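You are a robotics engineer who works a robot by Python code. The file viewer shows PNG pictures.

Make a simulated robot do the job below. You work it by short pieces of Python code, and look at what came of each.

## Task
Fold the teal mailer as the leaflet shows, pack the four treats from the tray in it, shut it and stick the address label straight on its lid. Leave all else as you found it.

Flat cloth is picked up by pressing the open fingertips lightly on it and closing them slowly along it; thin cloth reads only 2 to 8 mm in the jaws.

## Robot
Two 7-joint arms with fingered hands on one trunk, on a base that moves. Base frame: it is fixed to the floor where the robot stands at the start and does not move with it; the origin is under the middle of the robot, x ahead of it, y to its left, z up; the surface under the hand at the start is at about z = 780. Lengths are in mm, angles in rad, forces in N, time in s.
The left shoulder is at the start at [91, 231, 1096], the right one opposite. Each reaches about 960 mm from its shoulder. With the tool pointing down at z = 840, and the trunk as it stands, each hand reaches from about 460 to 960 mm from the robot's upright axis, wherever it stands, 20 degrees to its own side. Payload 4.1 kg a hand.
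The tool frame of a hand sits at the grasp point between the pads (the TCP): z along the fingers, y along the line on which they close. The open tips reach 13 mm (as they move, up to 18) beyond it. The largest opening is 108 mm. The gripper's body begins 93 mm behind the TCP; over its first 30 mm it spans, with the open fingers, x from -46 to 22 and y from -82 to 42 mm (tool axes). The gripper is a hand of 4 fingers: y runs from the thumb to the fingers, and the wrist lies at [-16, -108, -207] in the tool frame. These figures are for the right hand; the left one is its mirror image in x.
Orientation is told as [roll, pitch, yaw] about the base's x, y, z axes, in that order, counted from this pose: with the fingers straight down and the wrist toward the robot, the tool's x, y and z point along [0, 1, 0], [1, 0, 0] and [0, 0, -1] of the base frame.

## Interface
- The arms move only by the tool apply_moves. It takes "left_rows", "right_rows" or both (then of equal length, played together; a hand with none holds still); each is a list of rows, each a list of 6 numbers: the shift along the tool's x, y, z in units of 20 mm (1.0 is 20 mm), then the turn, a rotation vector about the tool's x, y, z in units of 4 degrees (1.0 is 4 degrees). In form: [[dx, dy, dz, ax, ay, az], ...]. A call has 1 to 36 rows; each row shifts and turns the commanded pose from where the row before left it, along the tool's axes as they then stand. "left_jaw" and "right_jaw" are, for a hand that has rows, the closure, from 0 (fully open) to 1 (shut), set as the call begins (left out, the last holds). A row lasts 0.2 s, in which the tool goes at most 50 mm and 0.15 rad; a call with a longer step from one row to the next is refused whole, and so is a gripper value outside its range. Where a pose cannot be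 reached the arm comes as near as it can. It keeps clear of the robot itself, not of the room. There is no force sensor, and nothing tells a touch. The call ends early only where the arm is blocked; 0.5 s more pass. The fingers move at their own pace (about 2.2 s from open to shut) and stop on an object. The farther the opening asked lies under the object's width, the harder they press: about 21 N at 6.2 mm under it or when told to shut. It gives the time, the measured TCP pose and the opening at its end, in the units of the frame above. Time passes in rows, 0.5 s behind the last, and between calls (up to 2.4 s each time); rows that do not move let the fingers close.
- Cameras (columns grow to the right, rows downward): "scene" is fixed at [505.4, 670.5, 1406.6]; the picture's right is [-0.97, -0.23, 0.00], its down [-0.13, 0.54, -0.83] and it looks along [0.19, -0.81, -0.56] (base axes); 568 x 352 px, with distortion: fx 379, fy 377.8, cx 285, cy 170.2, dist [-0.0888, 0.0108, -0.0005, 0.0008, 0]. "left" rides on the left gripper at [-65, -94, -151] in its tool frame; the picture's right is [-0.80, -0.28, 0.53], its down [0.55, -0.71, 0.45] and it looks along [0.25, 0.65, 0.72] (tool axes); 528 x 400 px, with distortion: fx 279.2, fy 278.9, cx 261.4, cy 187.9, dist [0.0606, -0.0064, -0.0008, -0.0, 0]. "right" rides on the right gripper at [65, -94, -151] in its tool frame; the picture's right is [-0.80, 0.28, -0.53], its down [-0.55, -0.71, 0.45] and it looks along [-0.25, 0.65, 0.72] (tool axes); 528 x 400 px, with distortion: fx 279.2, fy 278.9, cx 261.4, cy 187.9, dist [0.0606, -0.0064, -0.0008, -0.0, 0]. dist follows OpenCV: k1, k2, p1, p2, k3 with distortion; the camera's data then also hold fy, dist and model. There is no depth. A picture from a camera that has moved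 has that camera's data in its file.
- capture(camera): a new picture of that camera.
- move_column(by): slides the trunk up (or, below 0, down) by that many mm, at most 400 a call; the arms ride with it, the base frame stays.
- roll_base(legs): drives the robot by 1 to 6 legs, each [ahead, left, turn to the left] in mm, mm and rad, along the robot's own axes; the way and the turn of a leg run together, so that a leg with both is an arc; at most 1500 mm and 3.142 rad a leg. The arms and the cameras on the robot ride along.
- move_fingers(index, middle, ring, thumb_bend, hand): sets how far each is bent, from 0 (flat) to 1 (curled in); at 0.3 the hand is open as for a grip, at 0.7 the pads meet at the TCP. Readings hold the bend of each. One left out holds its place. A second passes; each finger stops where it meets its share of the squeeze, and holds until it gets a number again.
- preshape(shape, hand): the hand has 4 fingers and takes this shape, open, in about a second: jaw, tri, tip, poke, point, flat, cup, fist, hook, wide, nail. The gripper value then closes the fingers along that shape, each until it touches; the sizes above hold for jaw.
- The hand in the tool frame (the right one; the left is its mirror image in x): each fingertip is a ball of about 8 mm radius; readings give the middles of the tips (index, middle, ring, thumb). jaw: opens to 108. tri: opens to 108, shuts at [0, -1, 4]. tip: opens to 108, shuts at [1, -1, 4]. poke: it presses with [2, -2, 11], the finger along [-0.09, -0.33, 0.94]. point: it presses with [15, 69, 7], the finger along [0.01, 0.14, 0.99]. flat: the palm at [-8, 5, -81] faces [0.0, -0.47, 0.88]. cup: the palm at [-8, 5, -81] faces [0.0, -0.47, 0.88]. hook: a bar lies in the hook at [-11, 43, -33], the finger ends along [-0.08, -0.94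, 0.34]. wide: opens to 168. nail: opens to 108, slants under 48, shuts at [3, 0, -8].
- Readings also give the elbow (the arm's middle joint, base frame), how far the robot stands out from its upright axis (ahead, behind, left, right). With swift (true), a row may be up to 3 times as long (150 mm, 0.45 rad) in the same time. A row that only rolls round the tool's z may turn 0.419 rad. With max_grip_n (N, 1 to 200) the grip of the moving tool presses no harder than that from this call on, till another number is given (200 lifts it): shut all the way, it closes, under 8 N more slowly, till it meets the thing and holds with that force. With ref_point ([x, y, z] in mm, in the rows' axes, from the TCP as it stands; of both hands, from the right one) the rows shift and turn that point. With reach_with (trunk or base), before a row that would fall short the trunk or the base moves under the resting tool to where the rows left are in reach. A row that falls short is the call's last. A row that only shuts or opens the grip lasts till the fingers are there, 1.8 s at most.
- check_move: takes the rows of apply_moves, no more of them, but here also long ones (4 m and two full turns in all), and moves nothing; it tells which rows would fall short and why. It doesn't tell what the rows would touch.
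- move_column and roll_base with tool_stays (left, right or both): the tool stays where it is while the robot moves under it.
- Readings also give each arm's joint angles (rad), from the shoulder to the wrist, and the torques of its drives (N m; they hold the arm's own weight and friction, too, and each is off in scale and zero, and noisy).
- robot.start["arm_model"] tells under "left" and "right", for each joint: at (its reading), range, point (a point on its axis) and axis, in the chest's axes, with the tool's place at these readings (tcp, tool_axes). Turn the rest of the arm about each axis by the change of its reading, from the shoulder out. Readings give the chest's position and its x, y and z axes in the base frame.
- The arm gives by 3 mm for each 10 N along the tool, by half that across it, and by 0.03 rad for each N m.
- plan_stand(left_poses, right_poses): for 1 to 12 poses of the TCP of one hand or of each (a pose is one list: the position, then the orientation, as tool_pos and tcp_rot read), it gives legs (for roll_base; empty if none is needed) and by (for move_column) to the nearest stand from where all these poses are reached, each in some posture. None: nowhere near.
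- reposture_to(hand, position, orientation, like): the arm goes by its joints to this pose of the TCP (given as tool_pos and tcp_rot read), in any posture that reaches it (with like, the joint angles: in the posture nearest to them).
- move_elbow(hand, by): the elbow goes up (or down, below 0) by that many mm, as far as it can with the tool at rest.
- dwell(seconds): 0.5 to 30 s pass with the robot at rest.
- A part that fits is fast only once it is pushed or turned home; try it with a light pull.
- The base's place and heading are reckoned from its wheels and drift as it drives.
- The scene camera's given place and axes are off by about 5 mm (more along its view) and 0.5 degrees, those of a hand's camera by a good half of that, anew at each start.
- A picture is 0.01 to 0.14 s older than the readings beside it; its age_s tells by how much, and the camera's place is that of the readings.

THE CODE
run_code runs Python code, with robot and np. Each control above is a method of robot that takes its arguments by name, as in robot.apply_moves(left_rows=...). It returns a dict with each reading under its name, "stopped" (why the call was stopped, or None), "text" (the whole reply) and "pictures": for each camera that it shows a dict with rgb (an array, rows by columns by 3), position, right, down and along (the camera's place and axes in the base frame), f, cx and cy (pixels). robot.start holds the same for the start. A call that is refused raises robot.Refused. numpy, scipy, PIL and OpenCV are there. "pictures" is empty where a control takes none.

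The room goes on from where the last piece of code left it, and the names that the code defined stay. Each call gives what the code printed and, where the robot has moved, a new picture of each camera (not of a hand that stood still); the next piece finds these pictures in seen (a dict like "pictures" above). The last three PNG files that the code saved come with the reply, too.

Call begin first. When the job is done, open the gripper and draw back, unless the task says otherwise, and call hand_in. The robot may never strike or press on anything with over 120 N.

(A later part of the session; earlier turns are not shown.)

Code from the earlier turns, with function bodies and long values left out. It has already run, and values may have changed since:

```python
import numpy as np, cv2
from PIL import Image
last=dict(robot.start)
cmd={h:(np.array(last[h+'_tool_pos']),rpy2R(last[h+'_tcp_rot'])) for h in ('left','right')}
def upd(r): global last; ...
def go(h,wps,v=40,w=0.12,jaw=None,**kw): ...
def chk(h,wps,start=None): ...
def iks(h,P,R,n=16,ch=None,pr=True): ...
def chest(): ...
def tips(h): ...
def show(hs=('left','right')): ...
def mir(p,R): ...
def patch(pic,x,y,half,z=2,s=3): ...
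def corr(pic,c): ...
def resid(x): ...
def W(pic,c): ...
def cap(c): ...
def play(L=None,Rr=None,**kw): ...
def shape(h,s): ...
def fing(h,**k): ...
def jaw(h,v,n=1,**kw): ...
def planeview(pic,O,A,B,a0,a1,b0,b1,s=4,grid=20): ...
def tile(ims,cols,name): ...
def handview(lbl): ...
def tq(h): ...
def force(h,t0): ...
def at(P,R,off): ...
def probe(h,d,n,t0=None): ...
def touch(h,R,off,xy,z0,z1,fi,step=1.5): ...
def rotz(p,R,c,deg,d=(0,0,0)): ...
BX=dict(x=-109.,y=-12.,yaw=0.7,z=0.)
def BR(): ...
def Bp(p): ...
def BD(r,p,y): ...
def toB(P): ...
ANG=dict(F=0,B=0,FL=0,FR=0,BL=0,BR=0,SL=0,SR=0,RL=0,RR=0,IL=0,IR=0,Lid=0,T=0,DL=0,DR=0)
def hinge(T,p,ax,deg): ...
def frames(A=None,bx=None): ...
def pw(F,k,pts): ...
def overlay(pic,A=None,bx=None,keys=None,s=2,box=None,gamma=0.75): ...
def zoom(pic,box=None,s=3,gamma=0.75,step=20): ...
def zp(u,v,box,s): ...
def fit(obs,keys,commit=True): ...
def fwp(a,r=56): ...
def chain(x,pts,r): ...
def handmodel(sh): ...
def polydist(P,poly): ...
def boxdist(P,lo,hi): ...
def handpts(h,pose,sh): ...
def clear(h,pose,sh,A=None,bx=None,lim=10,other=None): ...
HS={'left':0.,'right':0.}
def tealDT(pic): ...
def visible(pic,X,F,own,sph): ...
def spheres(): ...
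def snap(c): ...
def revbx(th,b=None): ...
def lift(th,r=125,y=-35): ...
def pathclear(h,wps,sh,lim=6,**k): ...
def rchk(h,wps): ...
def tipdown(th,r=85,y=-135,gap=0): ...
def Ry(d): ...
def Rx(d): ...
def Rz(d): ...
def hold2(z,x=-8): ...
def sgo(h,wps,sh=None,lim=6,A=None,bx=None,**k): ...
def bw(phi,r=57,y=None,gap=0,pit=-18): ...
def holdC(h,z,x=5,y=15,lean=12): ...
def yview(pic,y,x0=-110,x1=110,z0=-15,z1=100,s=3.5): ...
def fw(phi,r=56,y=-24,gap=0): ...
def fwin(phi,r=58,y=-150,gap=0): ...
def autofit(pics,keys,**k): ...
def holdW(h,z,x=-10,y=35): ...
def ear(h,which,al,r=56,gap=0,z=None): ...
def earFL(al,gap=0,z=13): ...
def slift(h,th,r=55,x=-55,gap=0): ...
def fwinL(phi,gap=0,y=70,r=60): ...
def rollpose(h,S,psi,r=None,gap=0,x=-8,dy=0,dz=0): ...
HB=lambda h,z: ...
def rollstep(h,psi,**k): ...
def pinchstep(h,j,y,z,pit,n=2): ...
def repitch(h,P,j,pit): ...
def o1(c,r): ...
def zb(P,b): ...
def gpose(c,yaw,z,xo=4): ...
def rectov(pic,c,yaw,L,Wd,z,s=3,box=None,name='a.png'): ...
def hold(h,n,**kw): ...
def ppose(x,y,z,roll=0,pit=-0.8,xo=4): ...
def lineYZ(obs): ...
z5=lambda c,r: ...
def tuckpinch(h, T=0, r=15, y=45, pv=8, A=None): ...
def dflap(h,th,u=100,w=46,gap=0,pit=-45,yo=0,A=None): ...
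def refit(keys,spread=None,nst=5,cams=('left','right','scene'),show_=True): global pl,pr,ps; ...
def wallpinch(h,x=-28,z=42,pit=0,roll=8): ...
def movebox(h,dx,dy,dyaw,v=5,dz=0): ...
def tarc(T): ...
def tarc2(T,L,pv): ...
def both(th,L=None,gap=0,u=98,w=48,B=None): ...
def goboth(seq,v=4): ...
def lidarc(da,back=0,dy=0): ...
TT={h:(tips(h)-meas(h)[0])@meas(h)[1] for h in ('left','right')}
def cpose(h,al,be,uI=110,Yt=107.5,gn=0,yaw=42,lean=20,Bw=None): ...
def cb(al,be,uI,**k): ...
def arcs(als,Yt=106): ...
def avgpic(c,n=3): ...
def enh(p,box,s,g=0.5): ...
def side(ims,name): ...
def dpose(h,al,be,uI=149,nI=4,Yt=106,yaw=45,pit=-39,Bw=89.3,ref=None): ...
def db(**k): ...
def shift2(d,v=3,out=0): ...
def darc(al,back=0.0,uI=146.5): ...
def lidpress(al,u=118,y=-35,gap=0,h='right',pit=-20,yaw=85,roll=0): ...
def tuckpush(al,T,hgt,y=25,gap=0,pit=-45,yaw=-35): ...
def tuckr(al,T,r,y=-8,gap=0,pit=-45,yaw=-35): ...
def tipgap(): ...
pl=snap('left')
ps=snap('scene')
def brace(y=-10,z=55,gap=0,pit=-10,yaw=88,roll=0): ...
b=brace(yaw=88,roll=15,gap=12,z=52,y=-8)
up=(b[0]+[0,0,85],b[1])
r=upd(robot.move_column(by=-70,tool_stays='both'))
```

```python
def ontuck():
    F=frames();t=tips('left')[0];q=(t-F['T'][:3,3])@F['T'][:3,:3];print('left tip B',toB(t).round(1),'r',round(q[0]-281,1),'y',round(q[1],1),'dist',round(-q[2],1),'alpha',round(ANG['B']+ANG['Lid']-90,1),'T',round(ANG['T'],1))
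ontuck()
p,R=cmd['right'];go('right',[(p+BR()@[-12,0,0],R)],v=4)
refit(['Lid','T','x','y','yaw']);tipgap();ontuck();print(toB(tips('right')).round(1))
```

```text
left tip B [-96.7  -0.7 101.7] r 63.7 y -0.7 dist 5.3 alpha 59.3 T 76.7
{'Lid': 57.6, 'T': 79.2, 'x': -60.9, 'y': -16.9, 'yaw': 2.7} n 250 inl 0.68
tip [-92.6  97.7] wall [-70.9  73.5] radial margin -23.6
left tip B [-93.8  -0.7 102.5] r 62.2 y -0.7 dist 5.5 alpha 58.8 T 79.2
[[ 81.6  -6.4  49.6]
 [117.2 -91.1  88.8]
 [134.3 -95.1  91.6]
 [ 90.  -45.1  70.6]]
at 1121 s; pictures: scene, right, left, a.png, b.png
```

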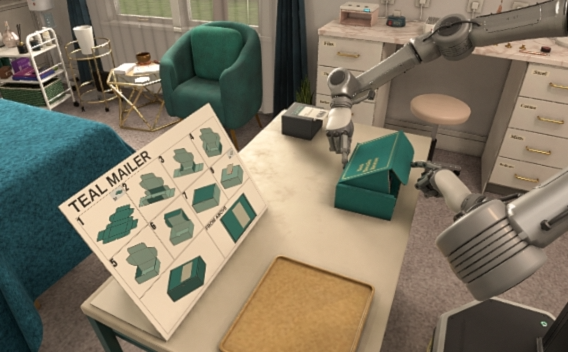

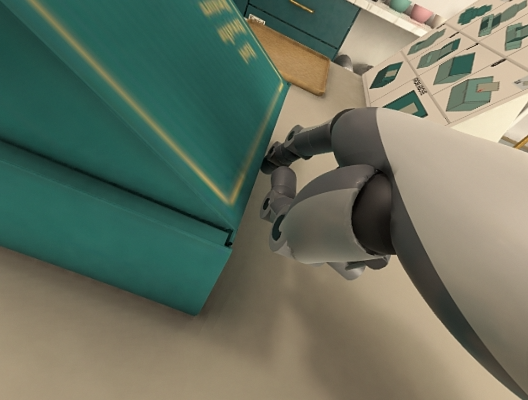

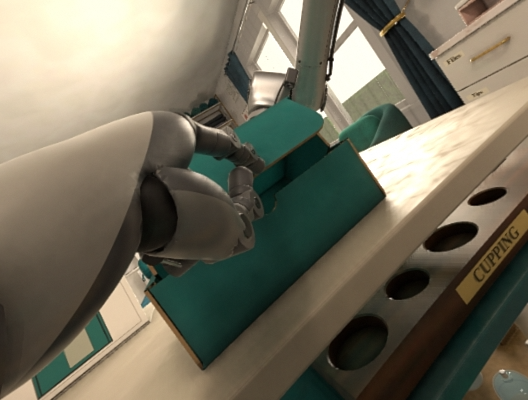

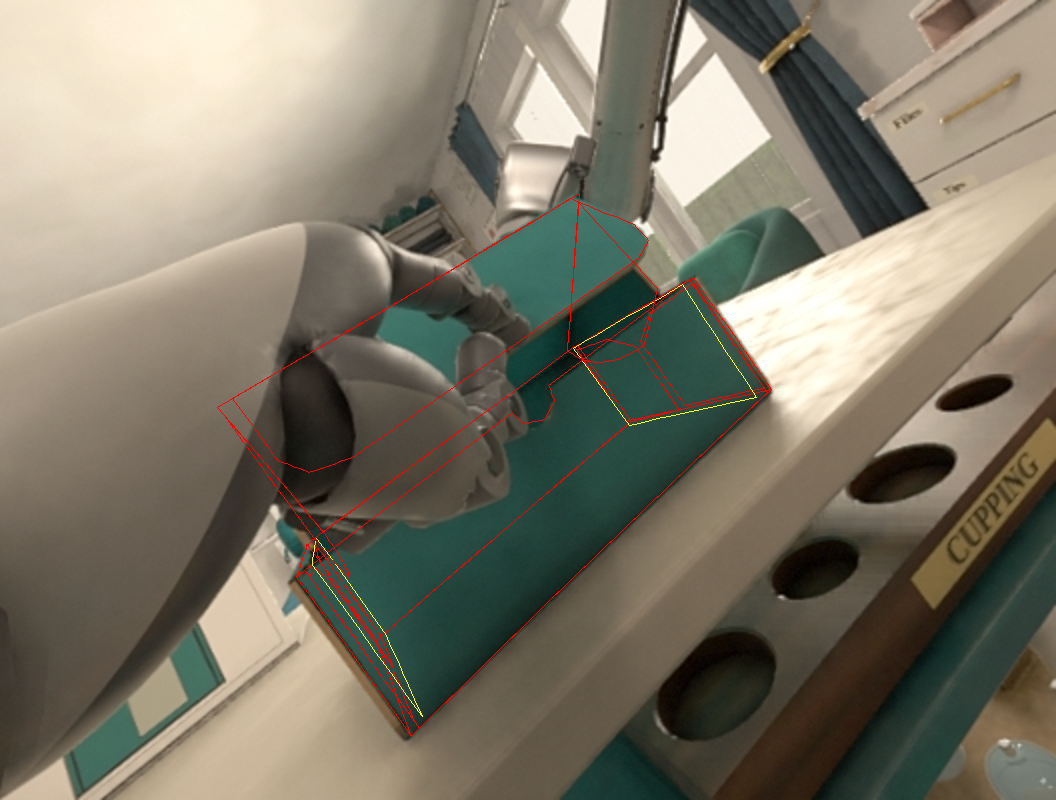

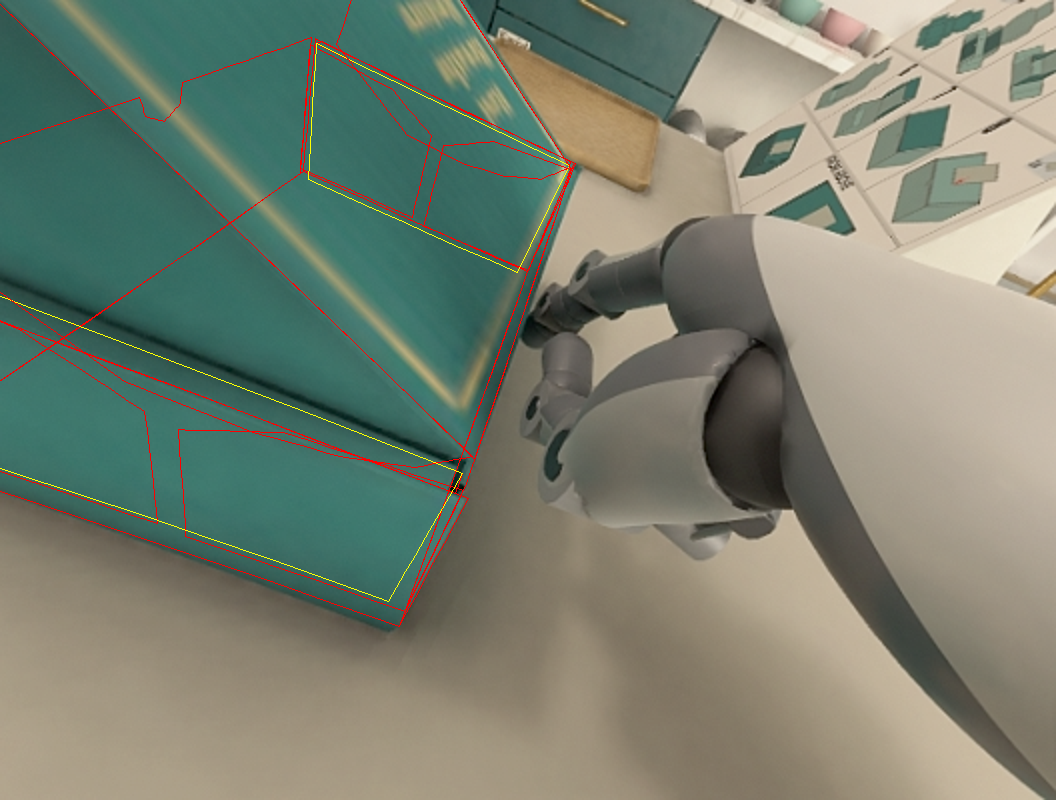

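```python
p,R=cmd['left'];go('left',[(p+BR()@[-14,0,12],R)],v=3)
refit(['Lid','T','x','y','yaw'],spread=dict(x=2,y=2,yaw=1,Lid=6,T=8));tipgap();ontuck()
```

```text
{'Lid': 47.4, 'T': 67.3, 'x': -61.1, 'y': -16.2, 'yaw': 2.3} n 320 inl 0.59
tip [-92.6 137.7] wall [-70.9  73.5] radial margin -34.0
left tip B [-108.6   -1.8  113. ] r 90.2 y -1.8 dist -13.8 alpha 48.6 T 67.3
at 1123 s; pictures: scene, left, a.png, b.png
```

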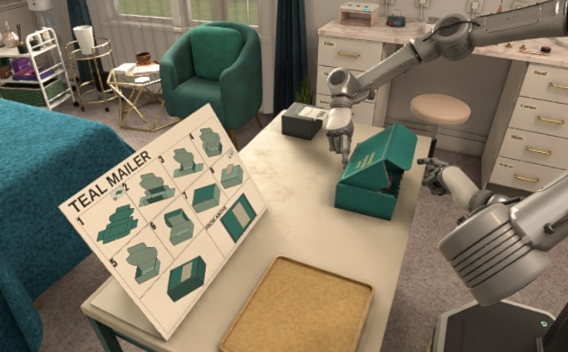

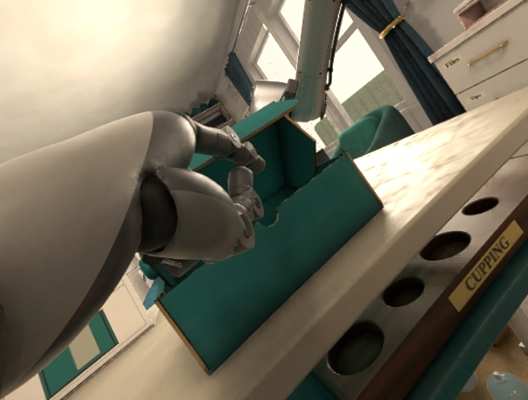

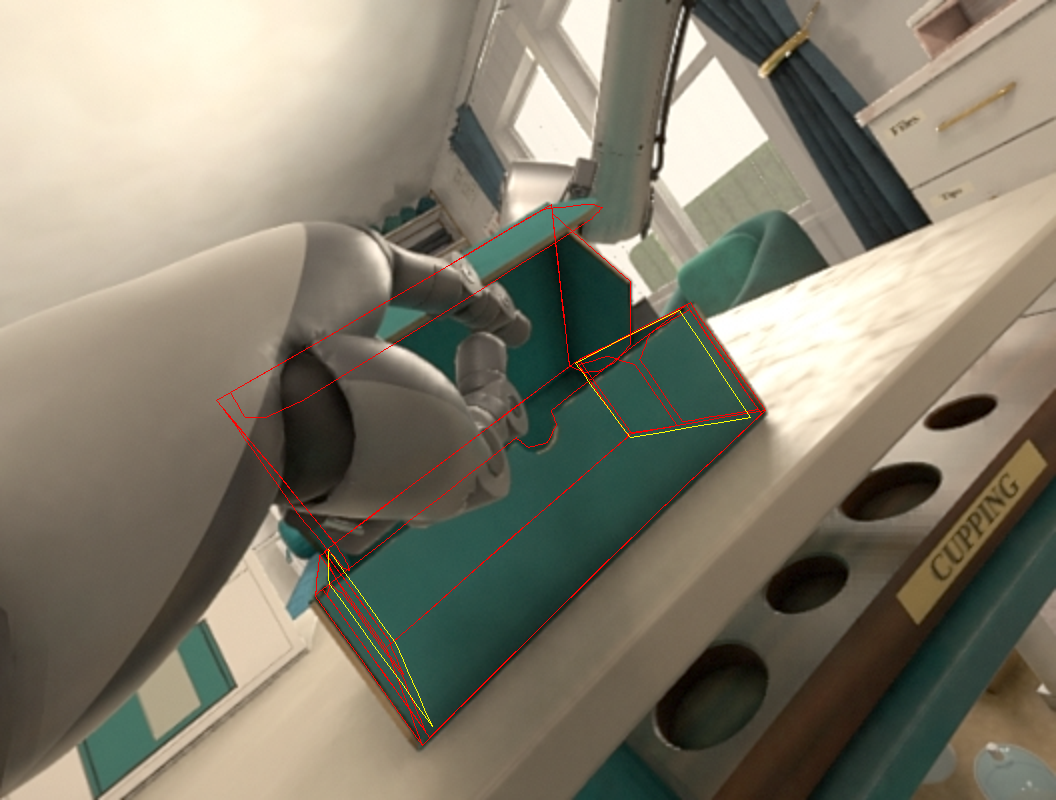

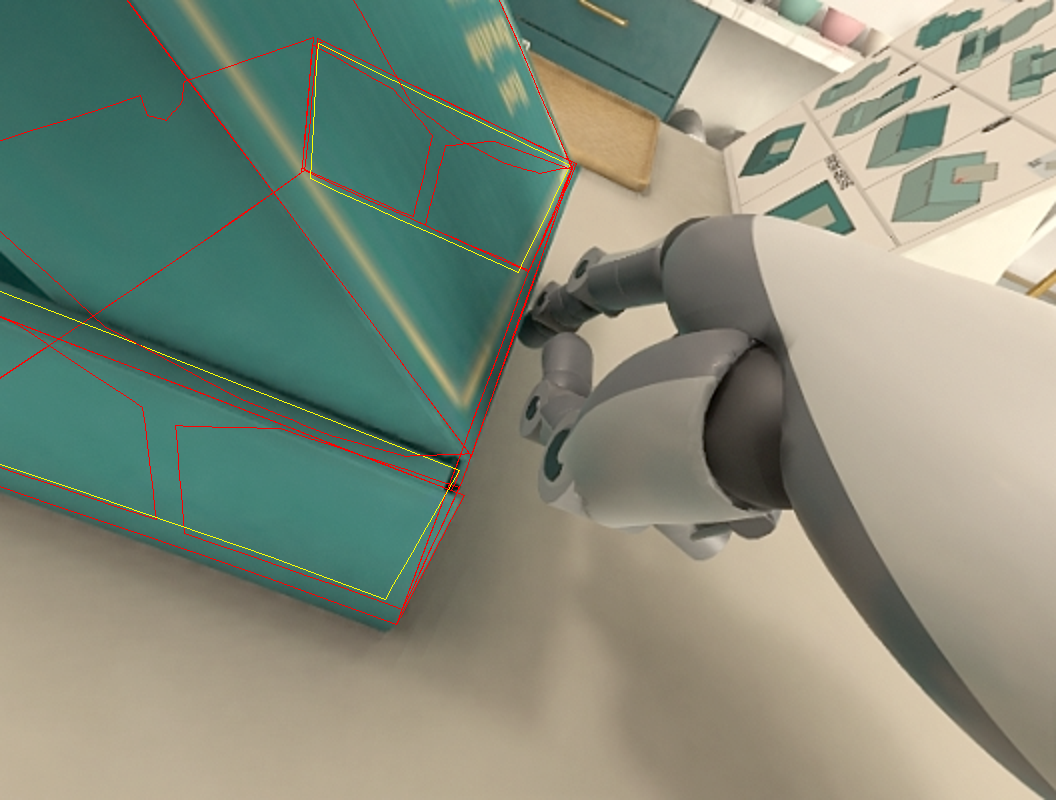

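```python
def tl(al,T,r,y=-4,gap=0,gl=0,yaw=-8,pr_=False):
    # thumb on tuck at r, fingers on lid top
    F=frames({'Lid':al+90-ANG['B'],'T':T})
    th=pw(F,'T',[(281+r,y,-(9.5+gap))])[0]
    best=None
    for pit in np.arange(-45,30,0.1):
        R=BD(0,pit,yaw);p,_=at(th,R,TT['left'][3])
        f=p+TT['left'][:3]@R.T
        q=(f-F['Lid'][:3,3])@F['Lid'][:3,:3]
        e=abs((-q[:,2]).min()-9.5-gl)
        if best is None or e<best[0]: best=(e,pit,p,R,q[:,0]-143)
    if pr_: print('pit',round(best[1],1),'u',best[4].round(),'thumbB',toB(th).round(1))
    return (best[2],best[3])
for a in [(48.6,67,42),(52,80,42),(55,92,42),(58,104,41),(61,107,40),(66,106,37),(70,104,33)]:
    P=tl(*a,pr_=True)
    print(a,clear('left',P,0.42,A={'Lid':a[0]+90-ANG['B'],'T':a[1]},lim=8,other=(cmd['right'],'point')))
iks('left',*P);
```

```text
pit 4.1 u [102. 101. 101.] thumbB [-75.5  -4.  155.2]
(48.6, 67, 42) thumb/T:0 index/Lid:1 middle/Lid:3 ring/Lid:8
pit -3.6 u [97. 96. 96.] thumbB [-76.3  -4.  137.4]
(52, 80, 42) thumb/T:0 index/Lid:1 middle/Lid:3 ring/Lid:7
pit -9.0 u [90. 89. 90.] thumbB [-73.9  -4.  122.6]
(55, 92, 42) thumb/T:-1 index/Lid:0 middle/Lid:2 ring/Lid:7
pit -11.7 u [82. 80. 81.] thumbB [-68.7  -4.  110.6]
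(58, 104, 41) thumb/T:-1 index/Lid:1 middle/Lid:2 ring/Lid:7
pit -13.6 u [79. 77. 78.] thumbB [-68.3  -4.  103.2]
(61, 107, 40) thumb/T:-1 index/Lid:1 middle/Lid:2 ring/Lid:6
pit -15.7 u [78. 76. 76.] thumbB [-70.6  -4.   94.3]
(66, 106, 37) thumb/T:-1 index/Lid:1 middle/Lid:2 ring/Lid:6
pit -16.0 u [77. 76. 75.] thumbB [-72.6  -4.   88.9]
(70, 104, 33) thumb/T:-1 index/Lid:1 middle/Lid:2 ring/Lid:6 thumb/F:7
left [ 0.31  0.12 -0.95  1.96 -0.43 -1.49  0.93] m 0.52 elb [-420.  249.  116.] wr [-256.    1.  272.]
left [ 1.76  0.27 -2.04  1.95 -2.58  1.35 -0.75] m 0.28 elb [-159.  172.  543.] wr [-256.    1.  272.]
at 1123 s; pictures: none, as the robot has not moved
```

```python
p,R=cmd['left']
S0=tl(48.6,67,42)
hov=(S0[0]+[-15,0,45],S0[1])
wps=[(p+[-45,0,0],R),(p+[-45,0,110],R),hov]
sgo('left',wps[:2],v=25)
sgo('left',wps[2:],v=25,w=0.1)
show(['left'])
print(clear('left',cmd['left'],0.0,lim=25,other=(cmd['right'],'point')))
```

```text
left steps 14 []
every row is in reach
left steps 13 []
every row is in reach
left pos [-110.2  -30.9  198.7] rpy [ 0.1  3.8 -5.6] err [ 2.1  0.6 -1.8] [ 0.  -0.3  0.1] w 103.8 elb [-185.  333.  376.] q [ 1.18  0.55 -1.35  2.24  0.67 -1.73  1.74]
t 1127.5 stopped None
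at 1128 s; pictures: scene, left
```

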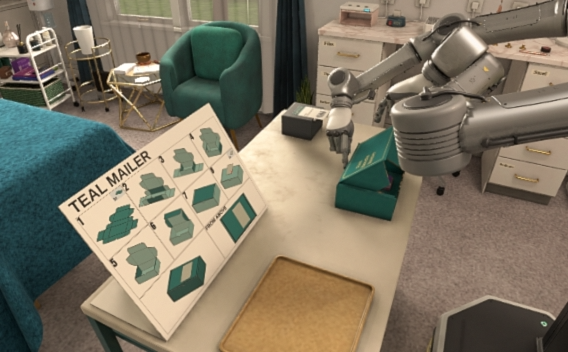

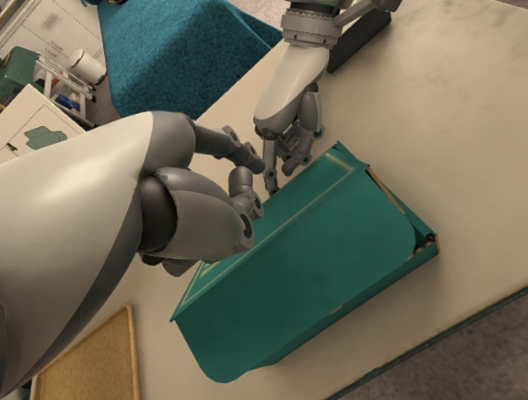

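```python
shape('left','jaw');HS['left']=0.42
jaw('left',0.42,n=6)
print(last['left_fingertips'],last['left_grip_width'])
refit(['Lid','T','x','y','yaw'],spread=dict(x=2,y=2,yaw=1,Lid=2,T=4));tipgap()
print(toB(tips('left')).round(1));print(toB(tips('right')).round(1))
```

```text
[[-8.6, 37.3, 5.4], [9.9, 40.1, 5.3], [28.0, 41.1, -0.2], [3.9, -38.7, 2.9]] 64.1
{'Lid': 49.6, 'T': 59.3, 'x': -63.1, 'y': -13.2, 'yaw': 1.5} n 260 inl 0.61
tip [-98.5 139.7] wall [-70.9  73.5] radial margin -40.2
[[-11.9 -29.7 190.6]
 [ -6.8 -11.7 190.6]
 [ -3.3   6.1 196. ]
 [-85.5  -7.9 198. ]]
[[ 81.6 -11.9  51.5]
 [119.4 -94.5  90.4]
 [136.6 -98.2  93.3]
 [ 91.3 -49.1  72.4]]
at 1131 s; pictures: scene, left, a.png, b.png
```

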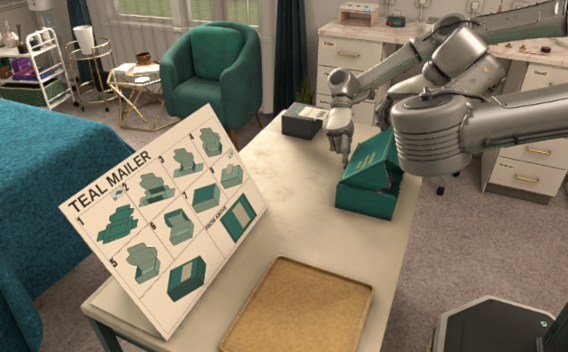

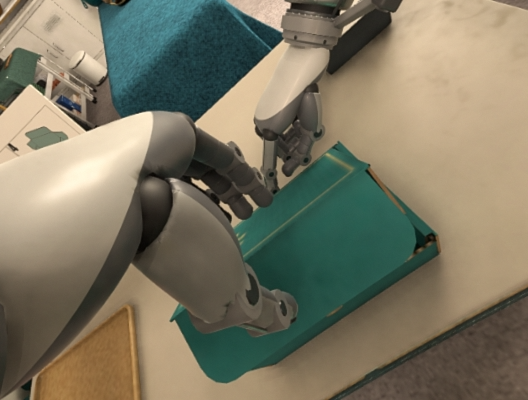

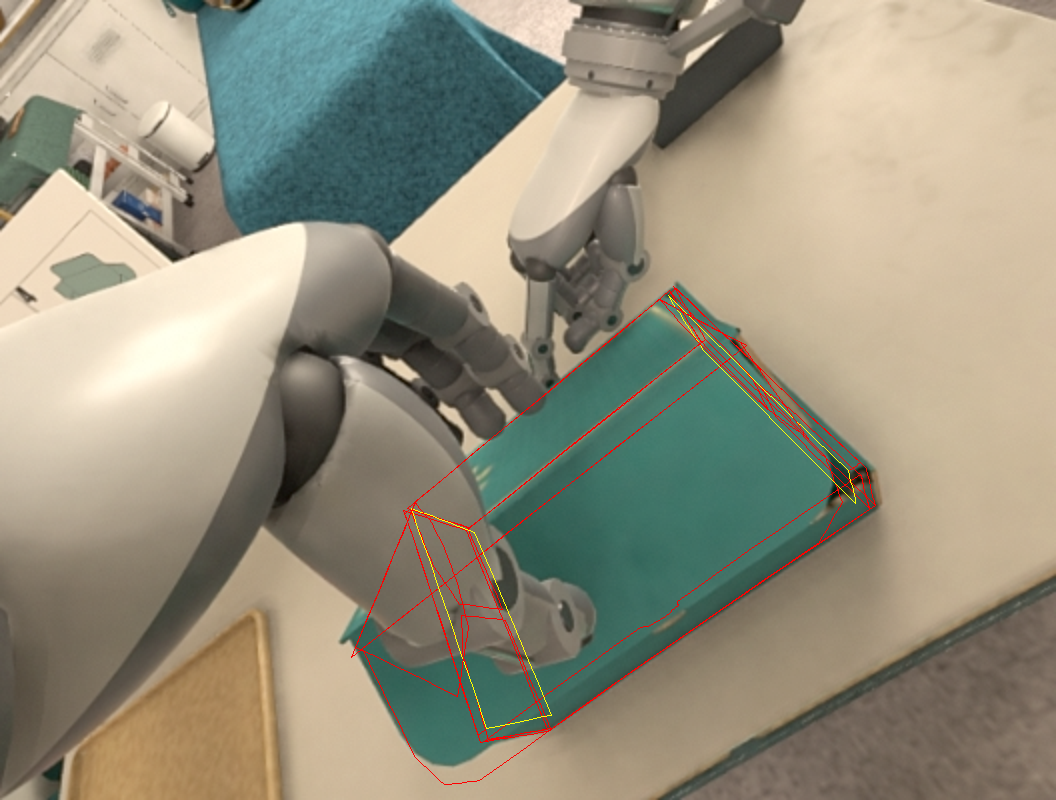

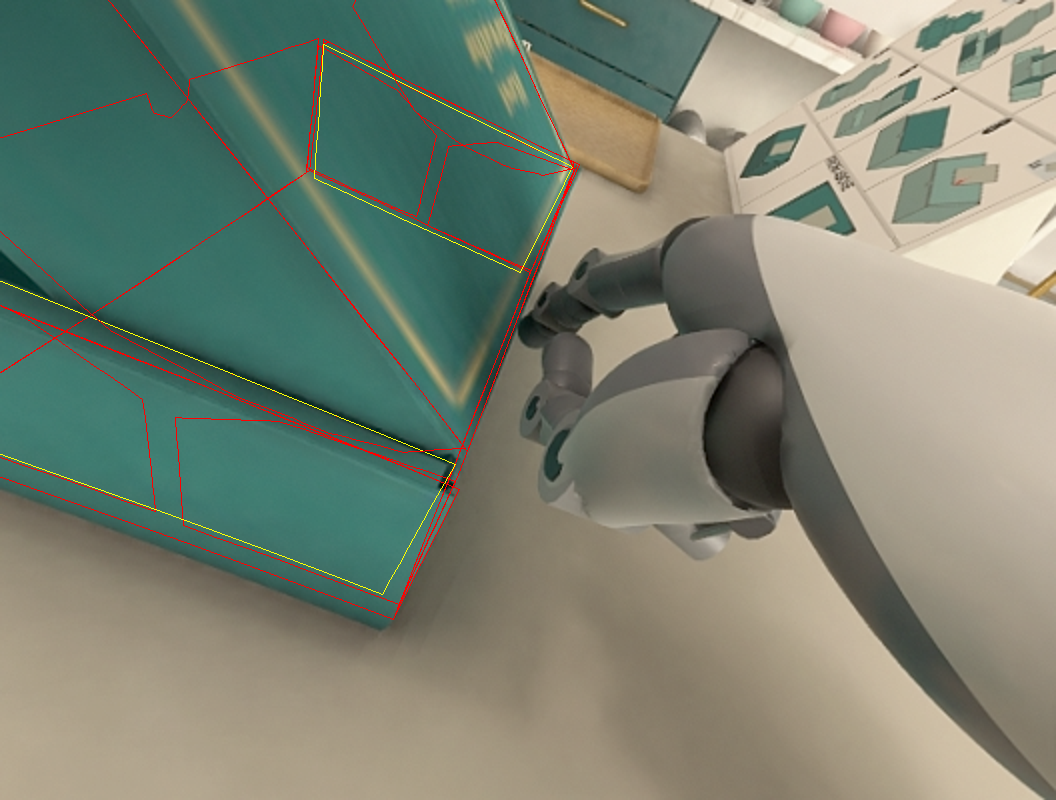

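```python
BX.update(x=-62,y=-15.5,yaw=2.0);ANG.update(Lid=47.4,T=67)
EL=np.array([2.0,0.6,-2.0])
def cp_(P): return (P[0]-EL,P[1])
seq=[tl(48.6,67,42,gap=8,gl=8,y=-8),tl(48.6,67,42,y=-8),tl(52,80,42,y=-8),tl(55,92,42,y=-8)]
seq=[cp_(s) for s in seq]
rchk('left',seq)
go('left',seq[:1],v=10);go('left',seq[1:],v=4,w=0.04)
show()
ANG.update(Lid=54,T=92)
refit(['Lid','T','x','y','yaw'],spread=dict(x=2,y=2,yaw=1,Lid=2,T=4));tipgap()
print(toB(tips('left')).round(1));print(toB(tips('right')).round(1))
```

```text
every row is in reach
left pos [-98.3 -34.6 131.3] rpy [ 0.2 -9.1 -6.2] err [ 1.4  0.5 -2.6] [ 0.2 -0.1 -0.2] w 56.8 elb [-204.  330.  325.] q [ 1.08  0.52 -1.56  2.16  0.23 -1.66  1.79]
right pos [ 32.8 -88.2  36.7] rpy [14.7 -9.9 89.7] err [ 1.9 -2.4  0.3] [-0.1 -0.3 -0.7] w 103.9 elb [-186. -331.  361.] q [ 1.21  0.5  -1.92  0.68 -0.15  1.12  1.4 ]
t 1135.3 stopped None
{'Lid': 56.8, 'T': 86.7, 'x': -61.3, 'y': -14.3, 'yaw': 1.5} n 203 inl 0.64
tip [-85.8  94.4] wall [-70.9  73.5] radial margin -16.3
[[ -3.7 -33.  132.5]
 [ -1.  -13.6 132.5]
 [ -4.9   3.7 136.3]
 [-74.4 -10.4 122.4]]
[[ 80.9 -10.8  51.6]
 [117.6 -93.5  90.6]
 [134.8 -97.2  93.5]
 [ 89.6 -48.   72.6]]
at 1135 s; pictures: scene, left, a.png, b.png
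```

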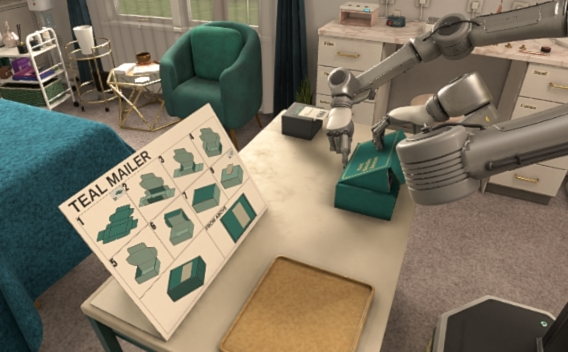

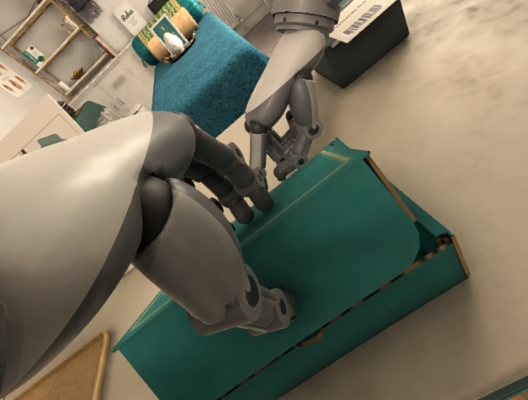

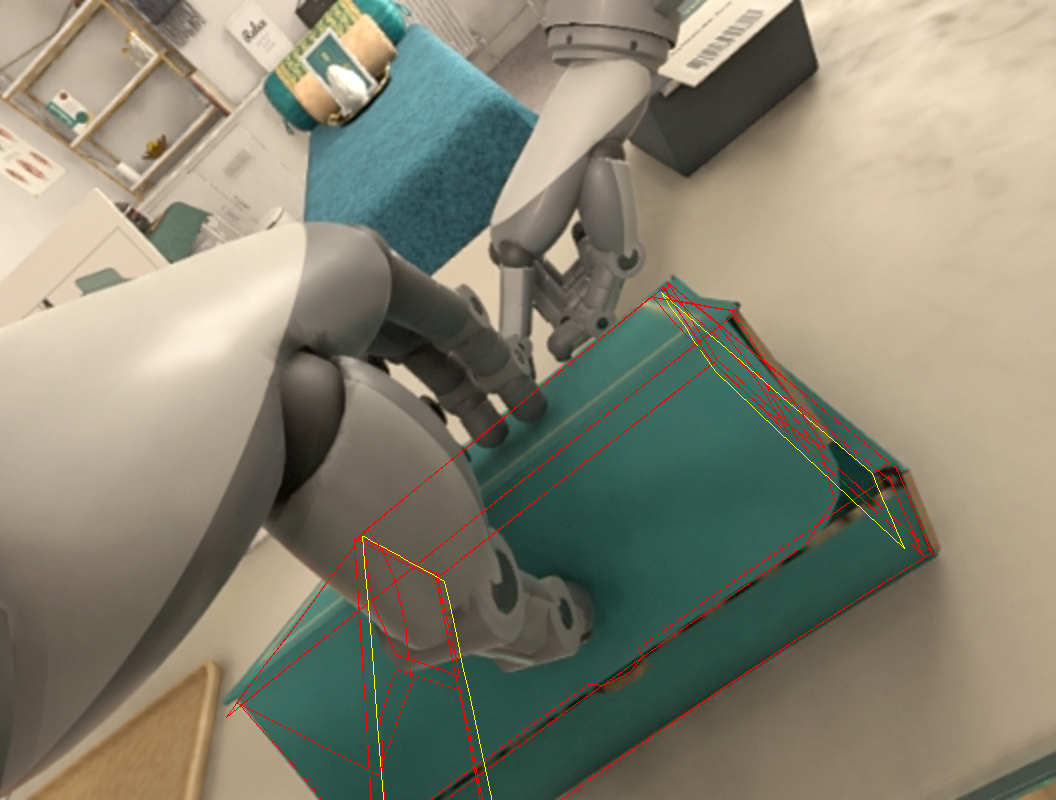

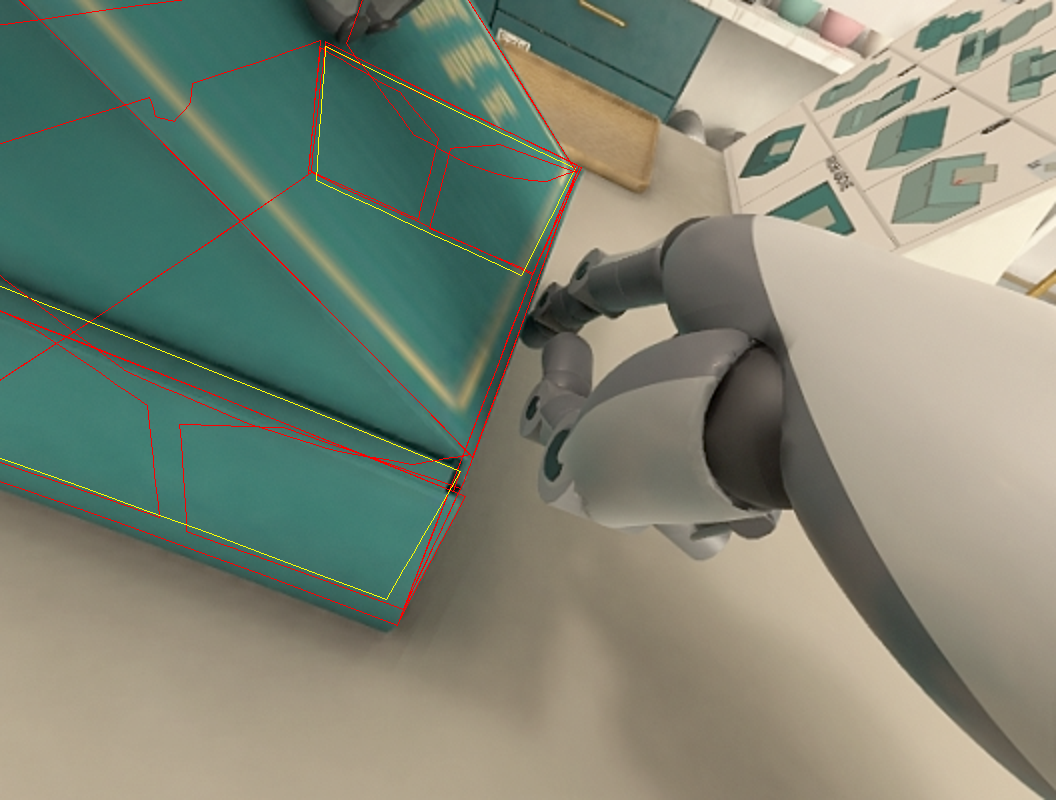

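```python
print(last['left_fingertips'],last['left_bend'])
TT0=TT['left'].copy()
TT['left']=np.array(last['left_fingertips'])
EL=np.array([1.5,0.5,-2.4])
seq=[cp_(tl(57.5,96,38,y=-10,pr_=True)),cp_(tl(57.5,105,38,y=-10,pr_=True))]
go('left',seq,v=3,w=0.04)
show()
ANG.update(Lid=56.5,T=104)
refit(['Lid','T','x','y','yaw'],spread=dict(x=2,y=2,yaw=1,Lid=2,T=4));tipgap()
print(toB(tips('left')).round(1));print(toB(tips('right')).round(1))
```

```text
[[-9.0, 35.1, 4.3], [10.6, 35.2, 4.4], [27.2, 29.7, -0.2], [3.9, -38.7, 2.9]] [0.5, 0.5, 0.54, 0.49]
pit -10.8 u [91. 88. 94.] thumbB [-71.8 -10.  117.9]
pit -11.2 u [85. 83. 88.] thumbB [-66.9 -10.  114.2]
left pos [-92.7 -33.4 125. ] rpy [  0.1 -11.1  -6.5] err [-0.1  1.2 -2. ] [0.1 0.1 0. ] w 63.2 elb [-204.  340.  320.] q [ 1.06  0.52 -1.58  2.13  0.17 -1.63  1.8 ]
right pos [ 33.3 -88.3  36.6] rpy [ 14.8 -10.   89.9] err [ 2.4 -2.5  0.2] [-0.  -0.2 -0.4] w 103.9 elb [-190. -327.  360.] q [ 1.21  0.5  -1.92  0.67 -0.15  1.13  1.4 ]
t 1136.8 stopped None
{'Lid': 60.5, 'T': 92.4, 'x': -59.9, 'y': -15.8, 'yaw': 1.4} n 194 inl 0.65
tip [-81.2  81.2] wall [-70.9  73.5] radial margin -10.6
[[  3.1 -30.6 128.4]
 [  7.2 -12.2 128.3]
 [  8.9   5.8 131.5]
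 [-71.9  -7.6 114.4]]
[[ 79.7  -7.8  51.6]
 [117.2 -91.7  90.5]
 [134.4 -95.3  93.3]
 [ 88.7 -46.4  72.5]]
at 1137 s; pictures: scene, left, a.png, b.png
```

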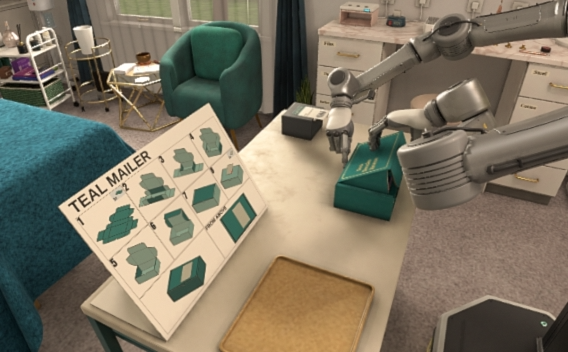

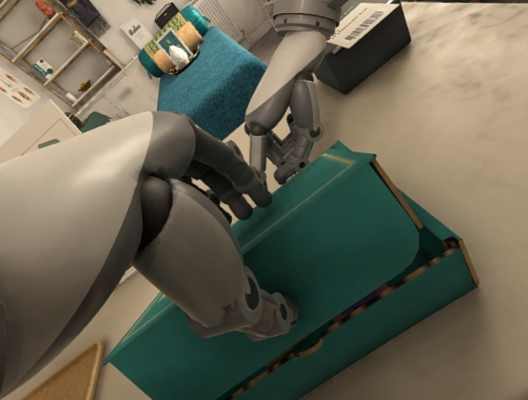

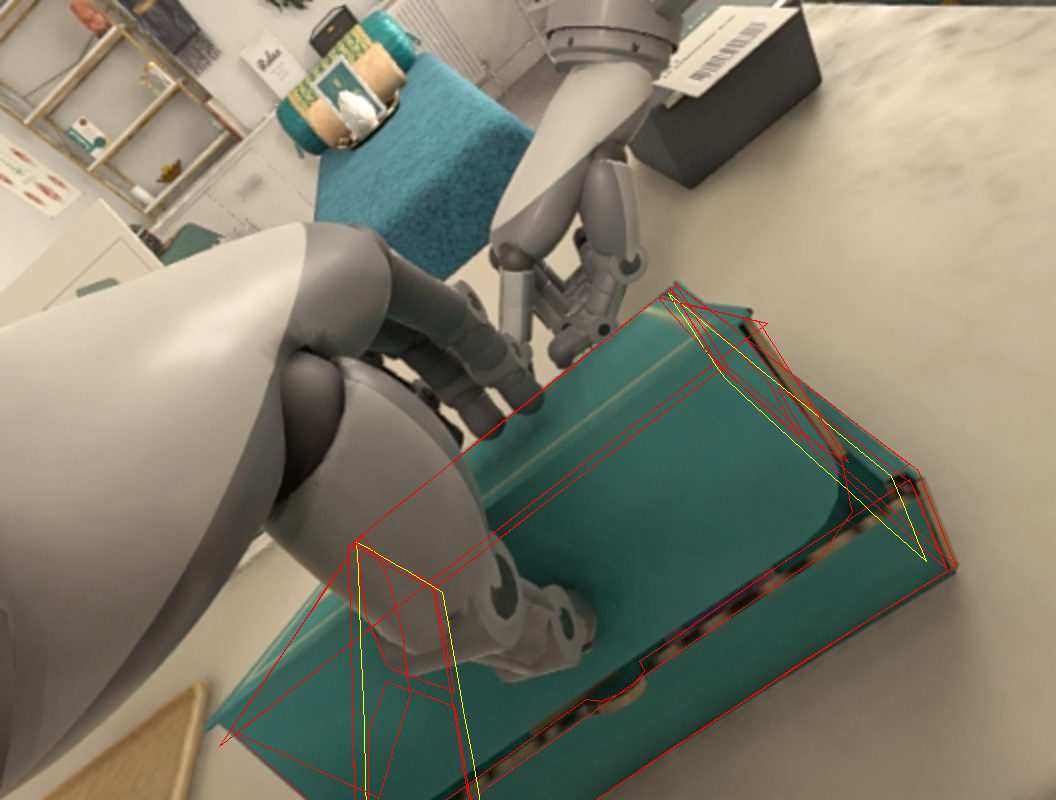

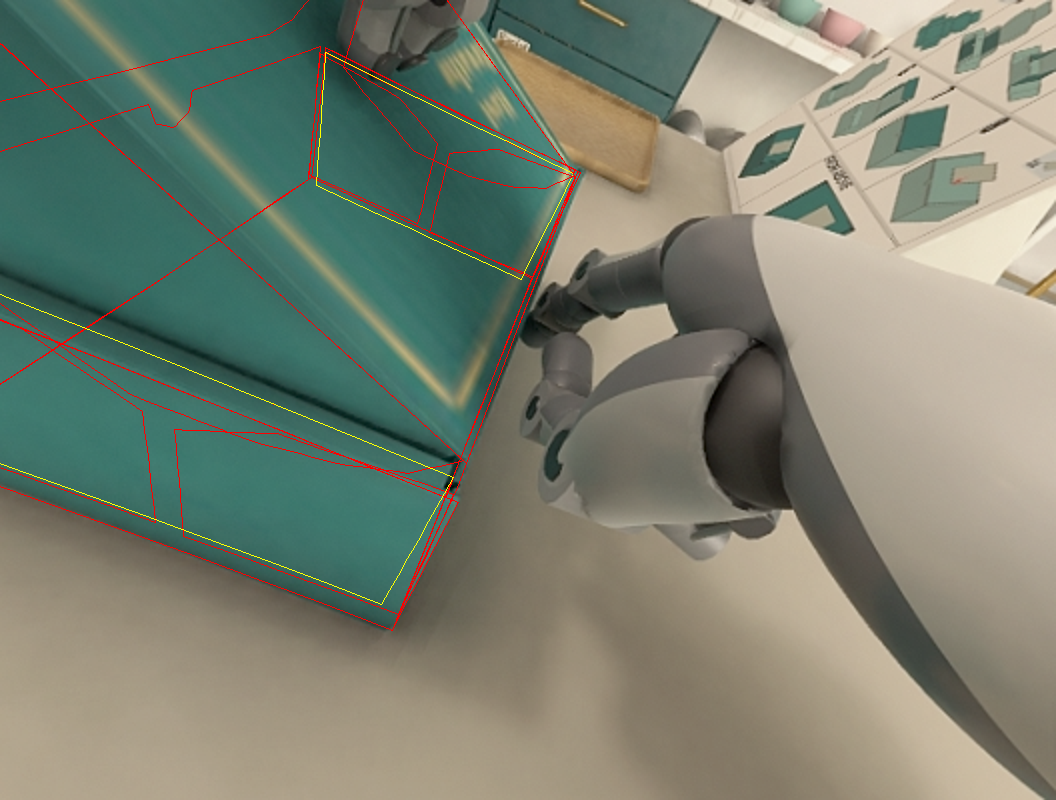

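```python
BX.update(x=-60.5,y=-15.3,yaw=1.6)
ims=[overlay(pl,A={'Lid':a,'T':t},keys=['T','F','Lid'],s=3,box=(90,130,500,400)) for a,t in ((57,97),)]
ims[0].save('a.png')
Image.fromarray((255*(pl['rgb']/255.)**0.7).astype(np.uint8)).crop((280,130,500,400)).resize((880,1080),Image.BICUBIC).save('b.png')
overlay(ps,A={'Lid':57,'T':97},s=7,box=(325,115,425,230),keys=['Lid','T','DL','SL']).save('c.png')
```

```text
at 1137 s; pictures: a.png, b.png, c.png
```

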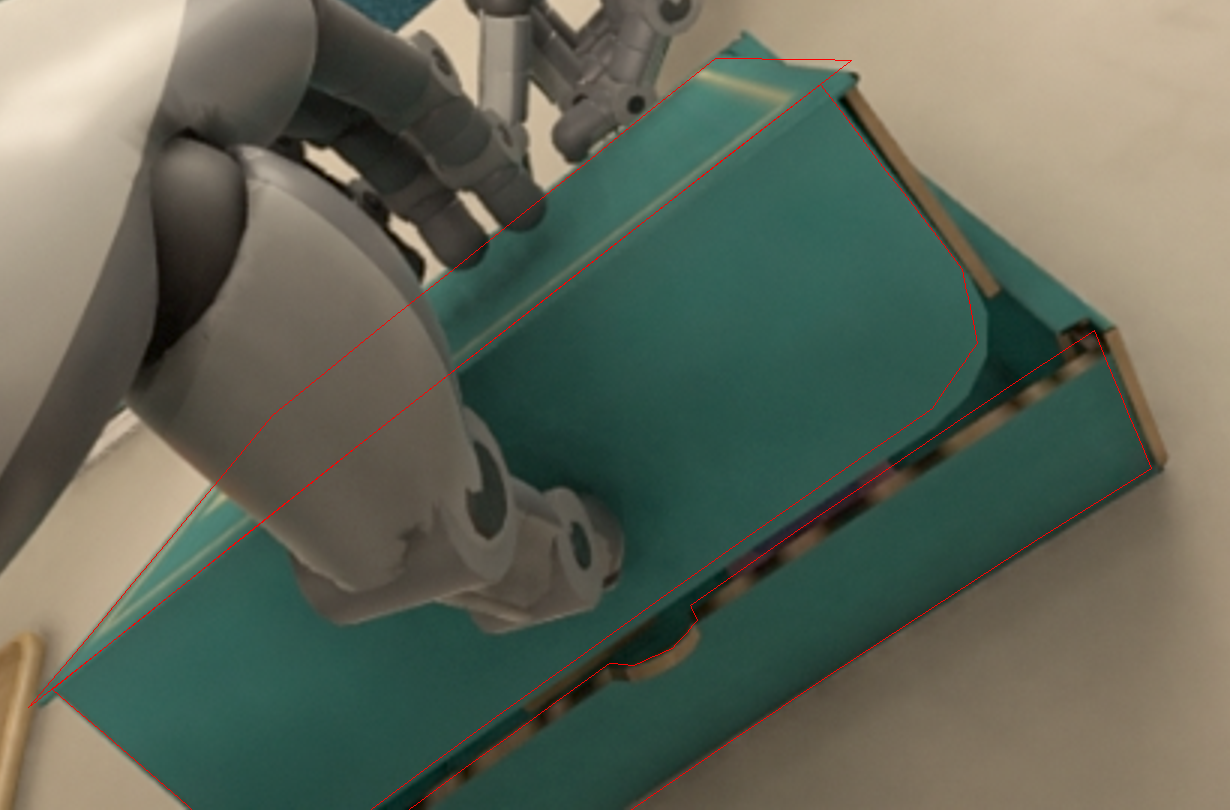

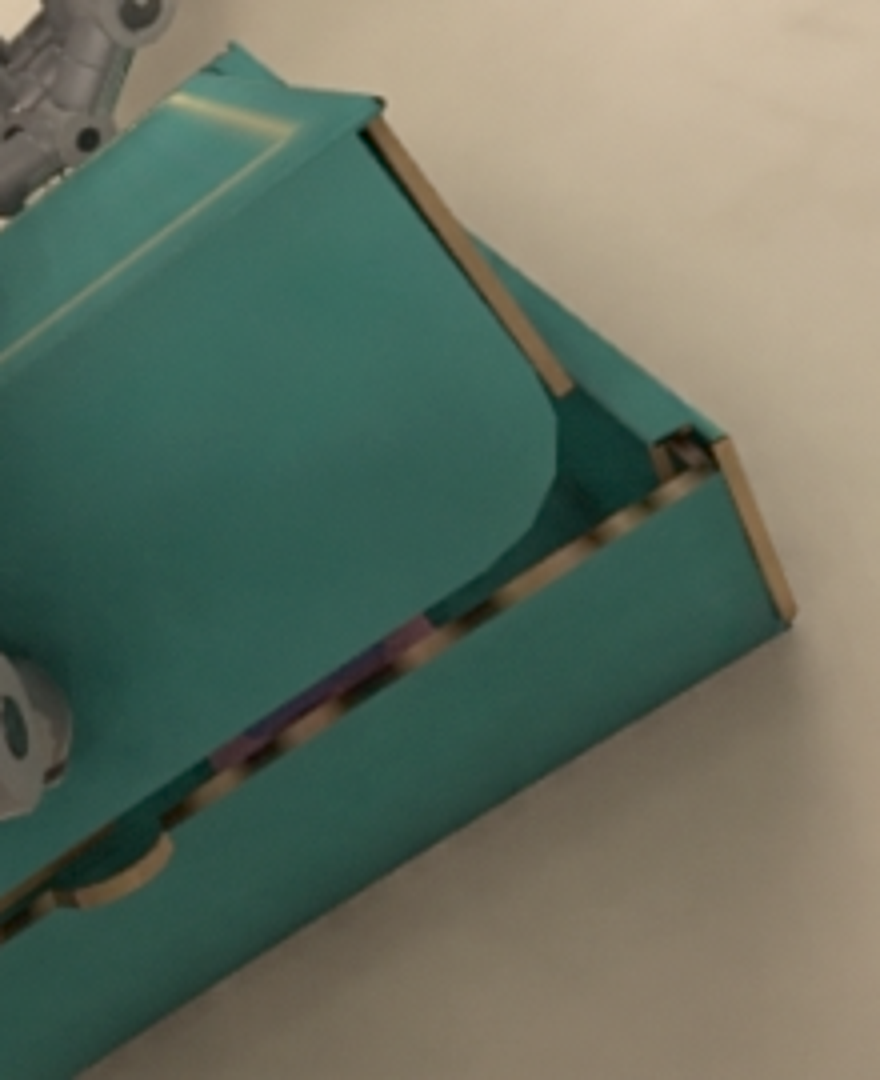

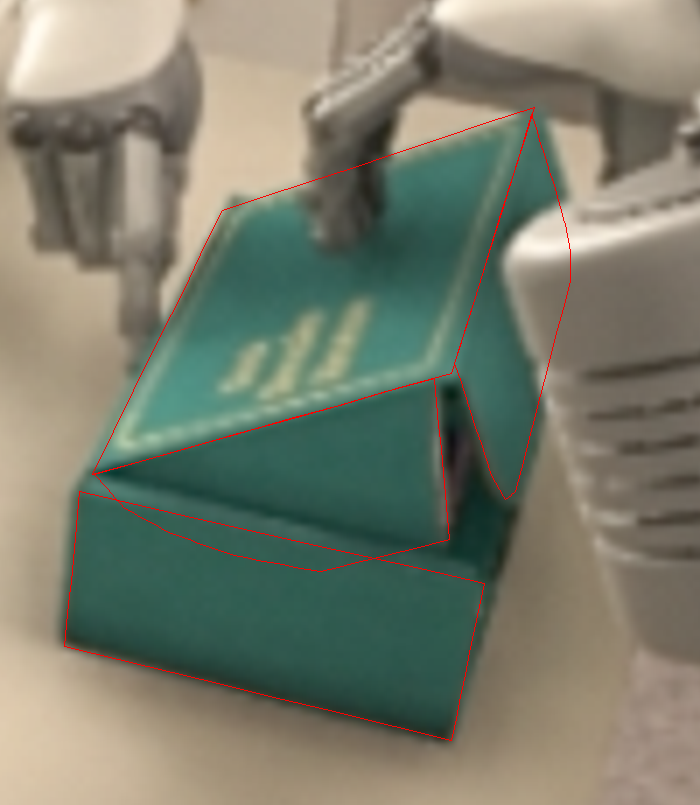

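```python
ANG.update(Lid=58,T=96)
p,R=cmd['left'];go('left',[(p+BR()@[7.5,0,-3.0],R)],v=2.5)
show(['left'])
print(toB(tips('left')).round(1));print(toB(tips('right')).round(1))
pl=snap('left');ps=snap('scene');pr=snap('right')
A={'Lid':58,'T':105}
overlay(pl,A=A,keys=['T','F','Lid'],s=3,box=(90,130,500,400)).save('a.png')
overlay(pr,A=A,keys=['Lid','DR','SR','B'],s=2).save('b.png')
overlay(ps,A=A,s=7,box=(325,115,425,230),keys=['Lid','T','DL','SL']).save('c.png')
```

```text
left pos [-84.4 -33.2 122.1] rpy [  0.1 -11.1  -6.4] err [ 0.7  1.2 -1.9] [0.1 0.1 0.1] w 61.8 elb [-206.  338.  322.] q [ 1.06  0.52 -1.58  2.11  0.17 -1.61  1.79]
t 1138.1 stopped None
[[ 11.9 -31.1 125.5]
 [ 16.  -12.7 125.3]
 [ 17.8   5.3 128.6]
 [-61.2  -8.4 111.2]]
[[ 80.  -10.1  51.2]
 [117.4 -93.4  90.1]
 [134.6 -97.1  92.9]
 [ 89.3 -47.9  72.1]]
at 1138 s; pictures: scene, right, left, a.png, b.png, c.png
```

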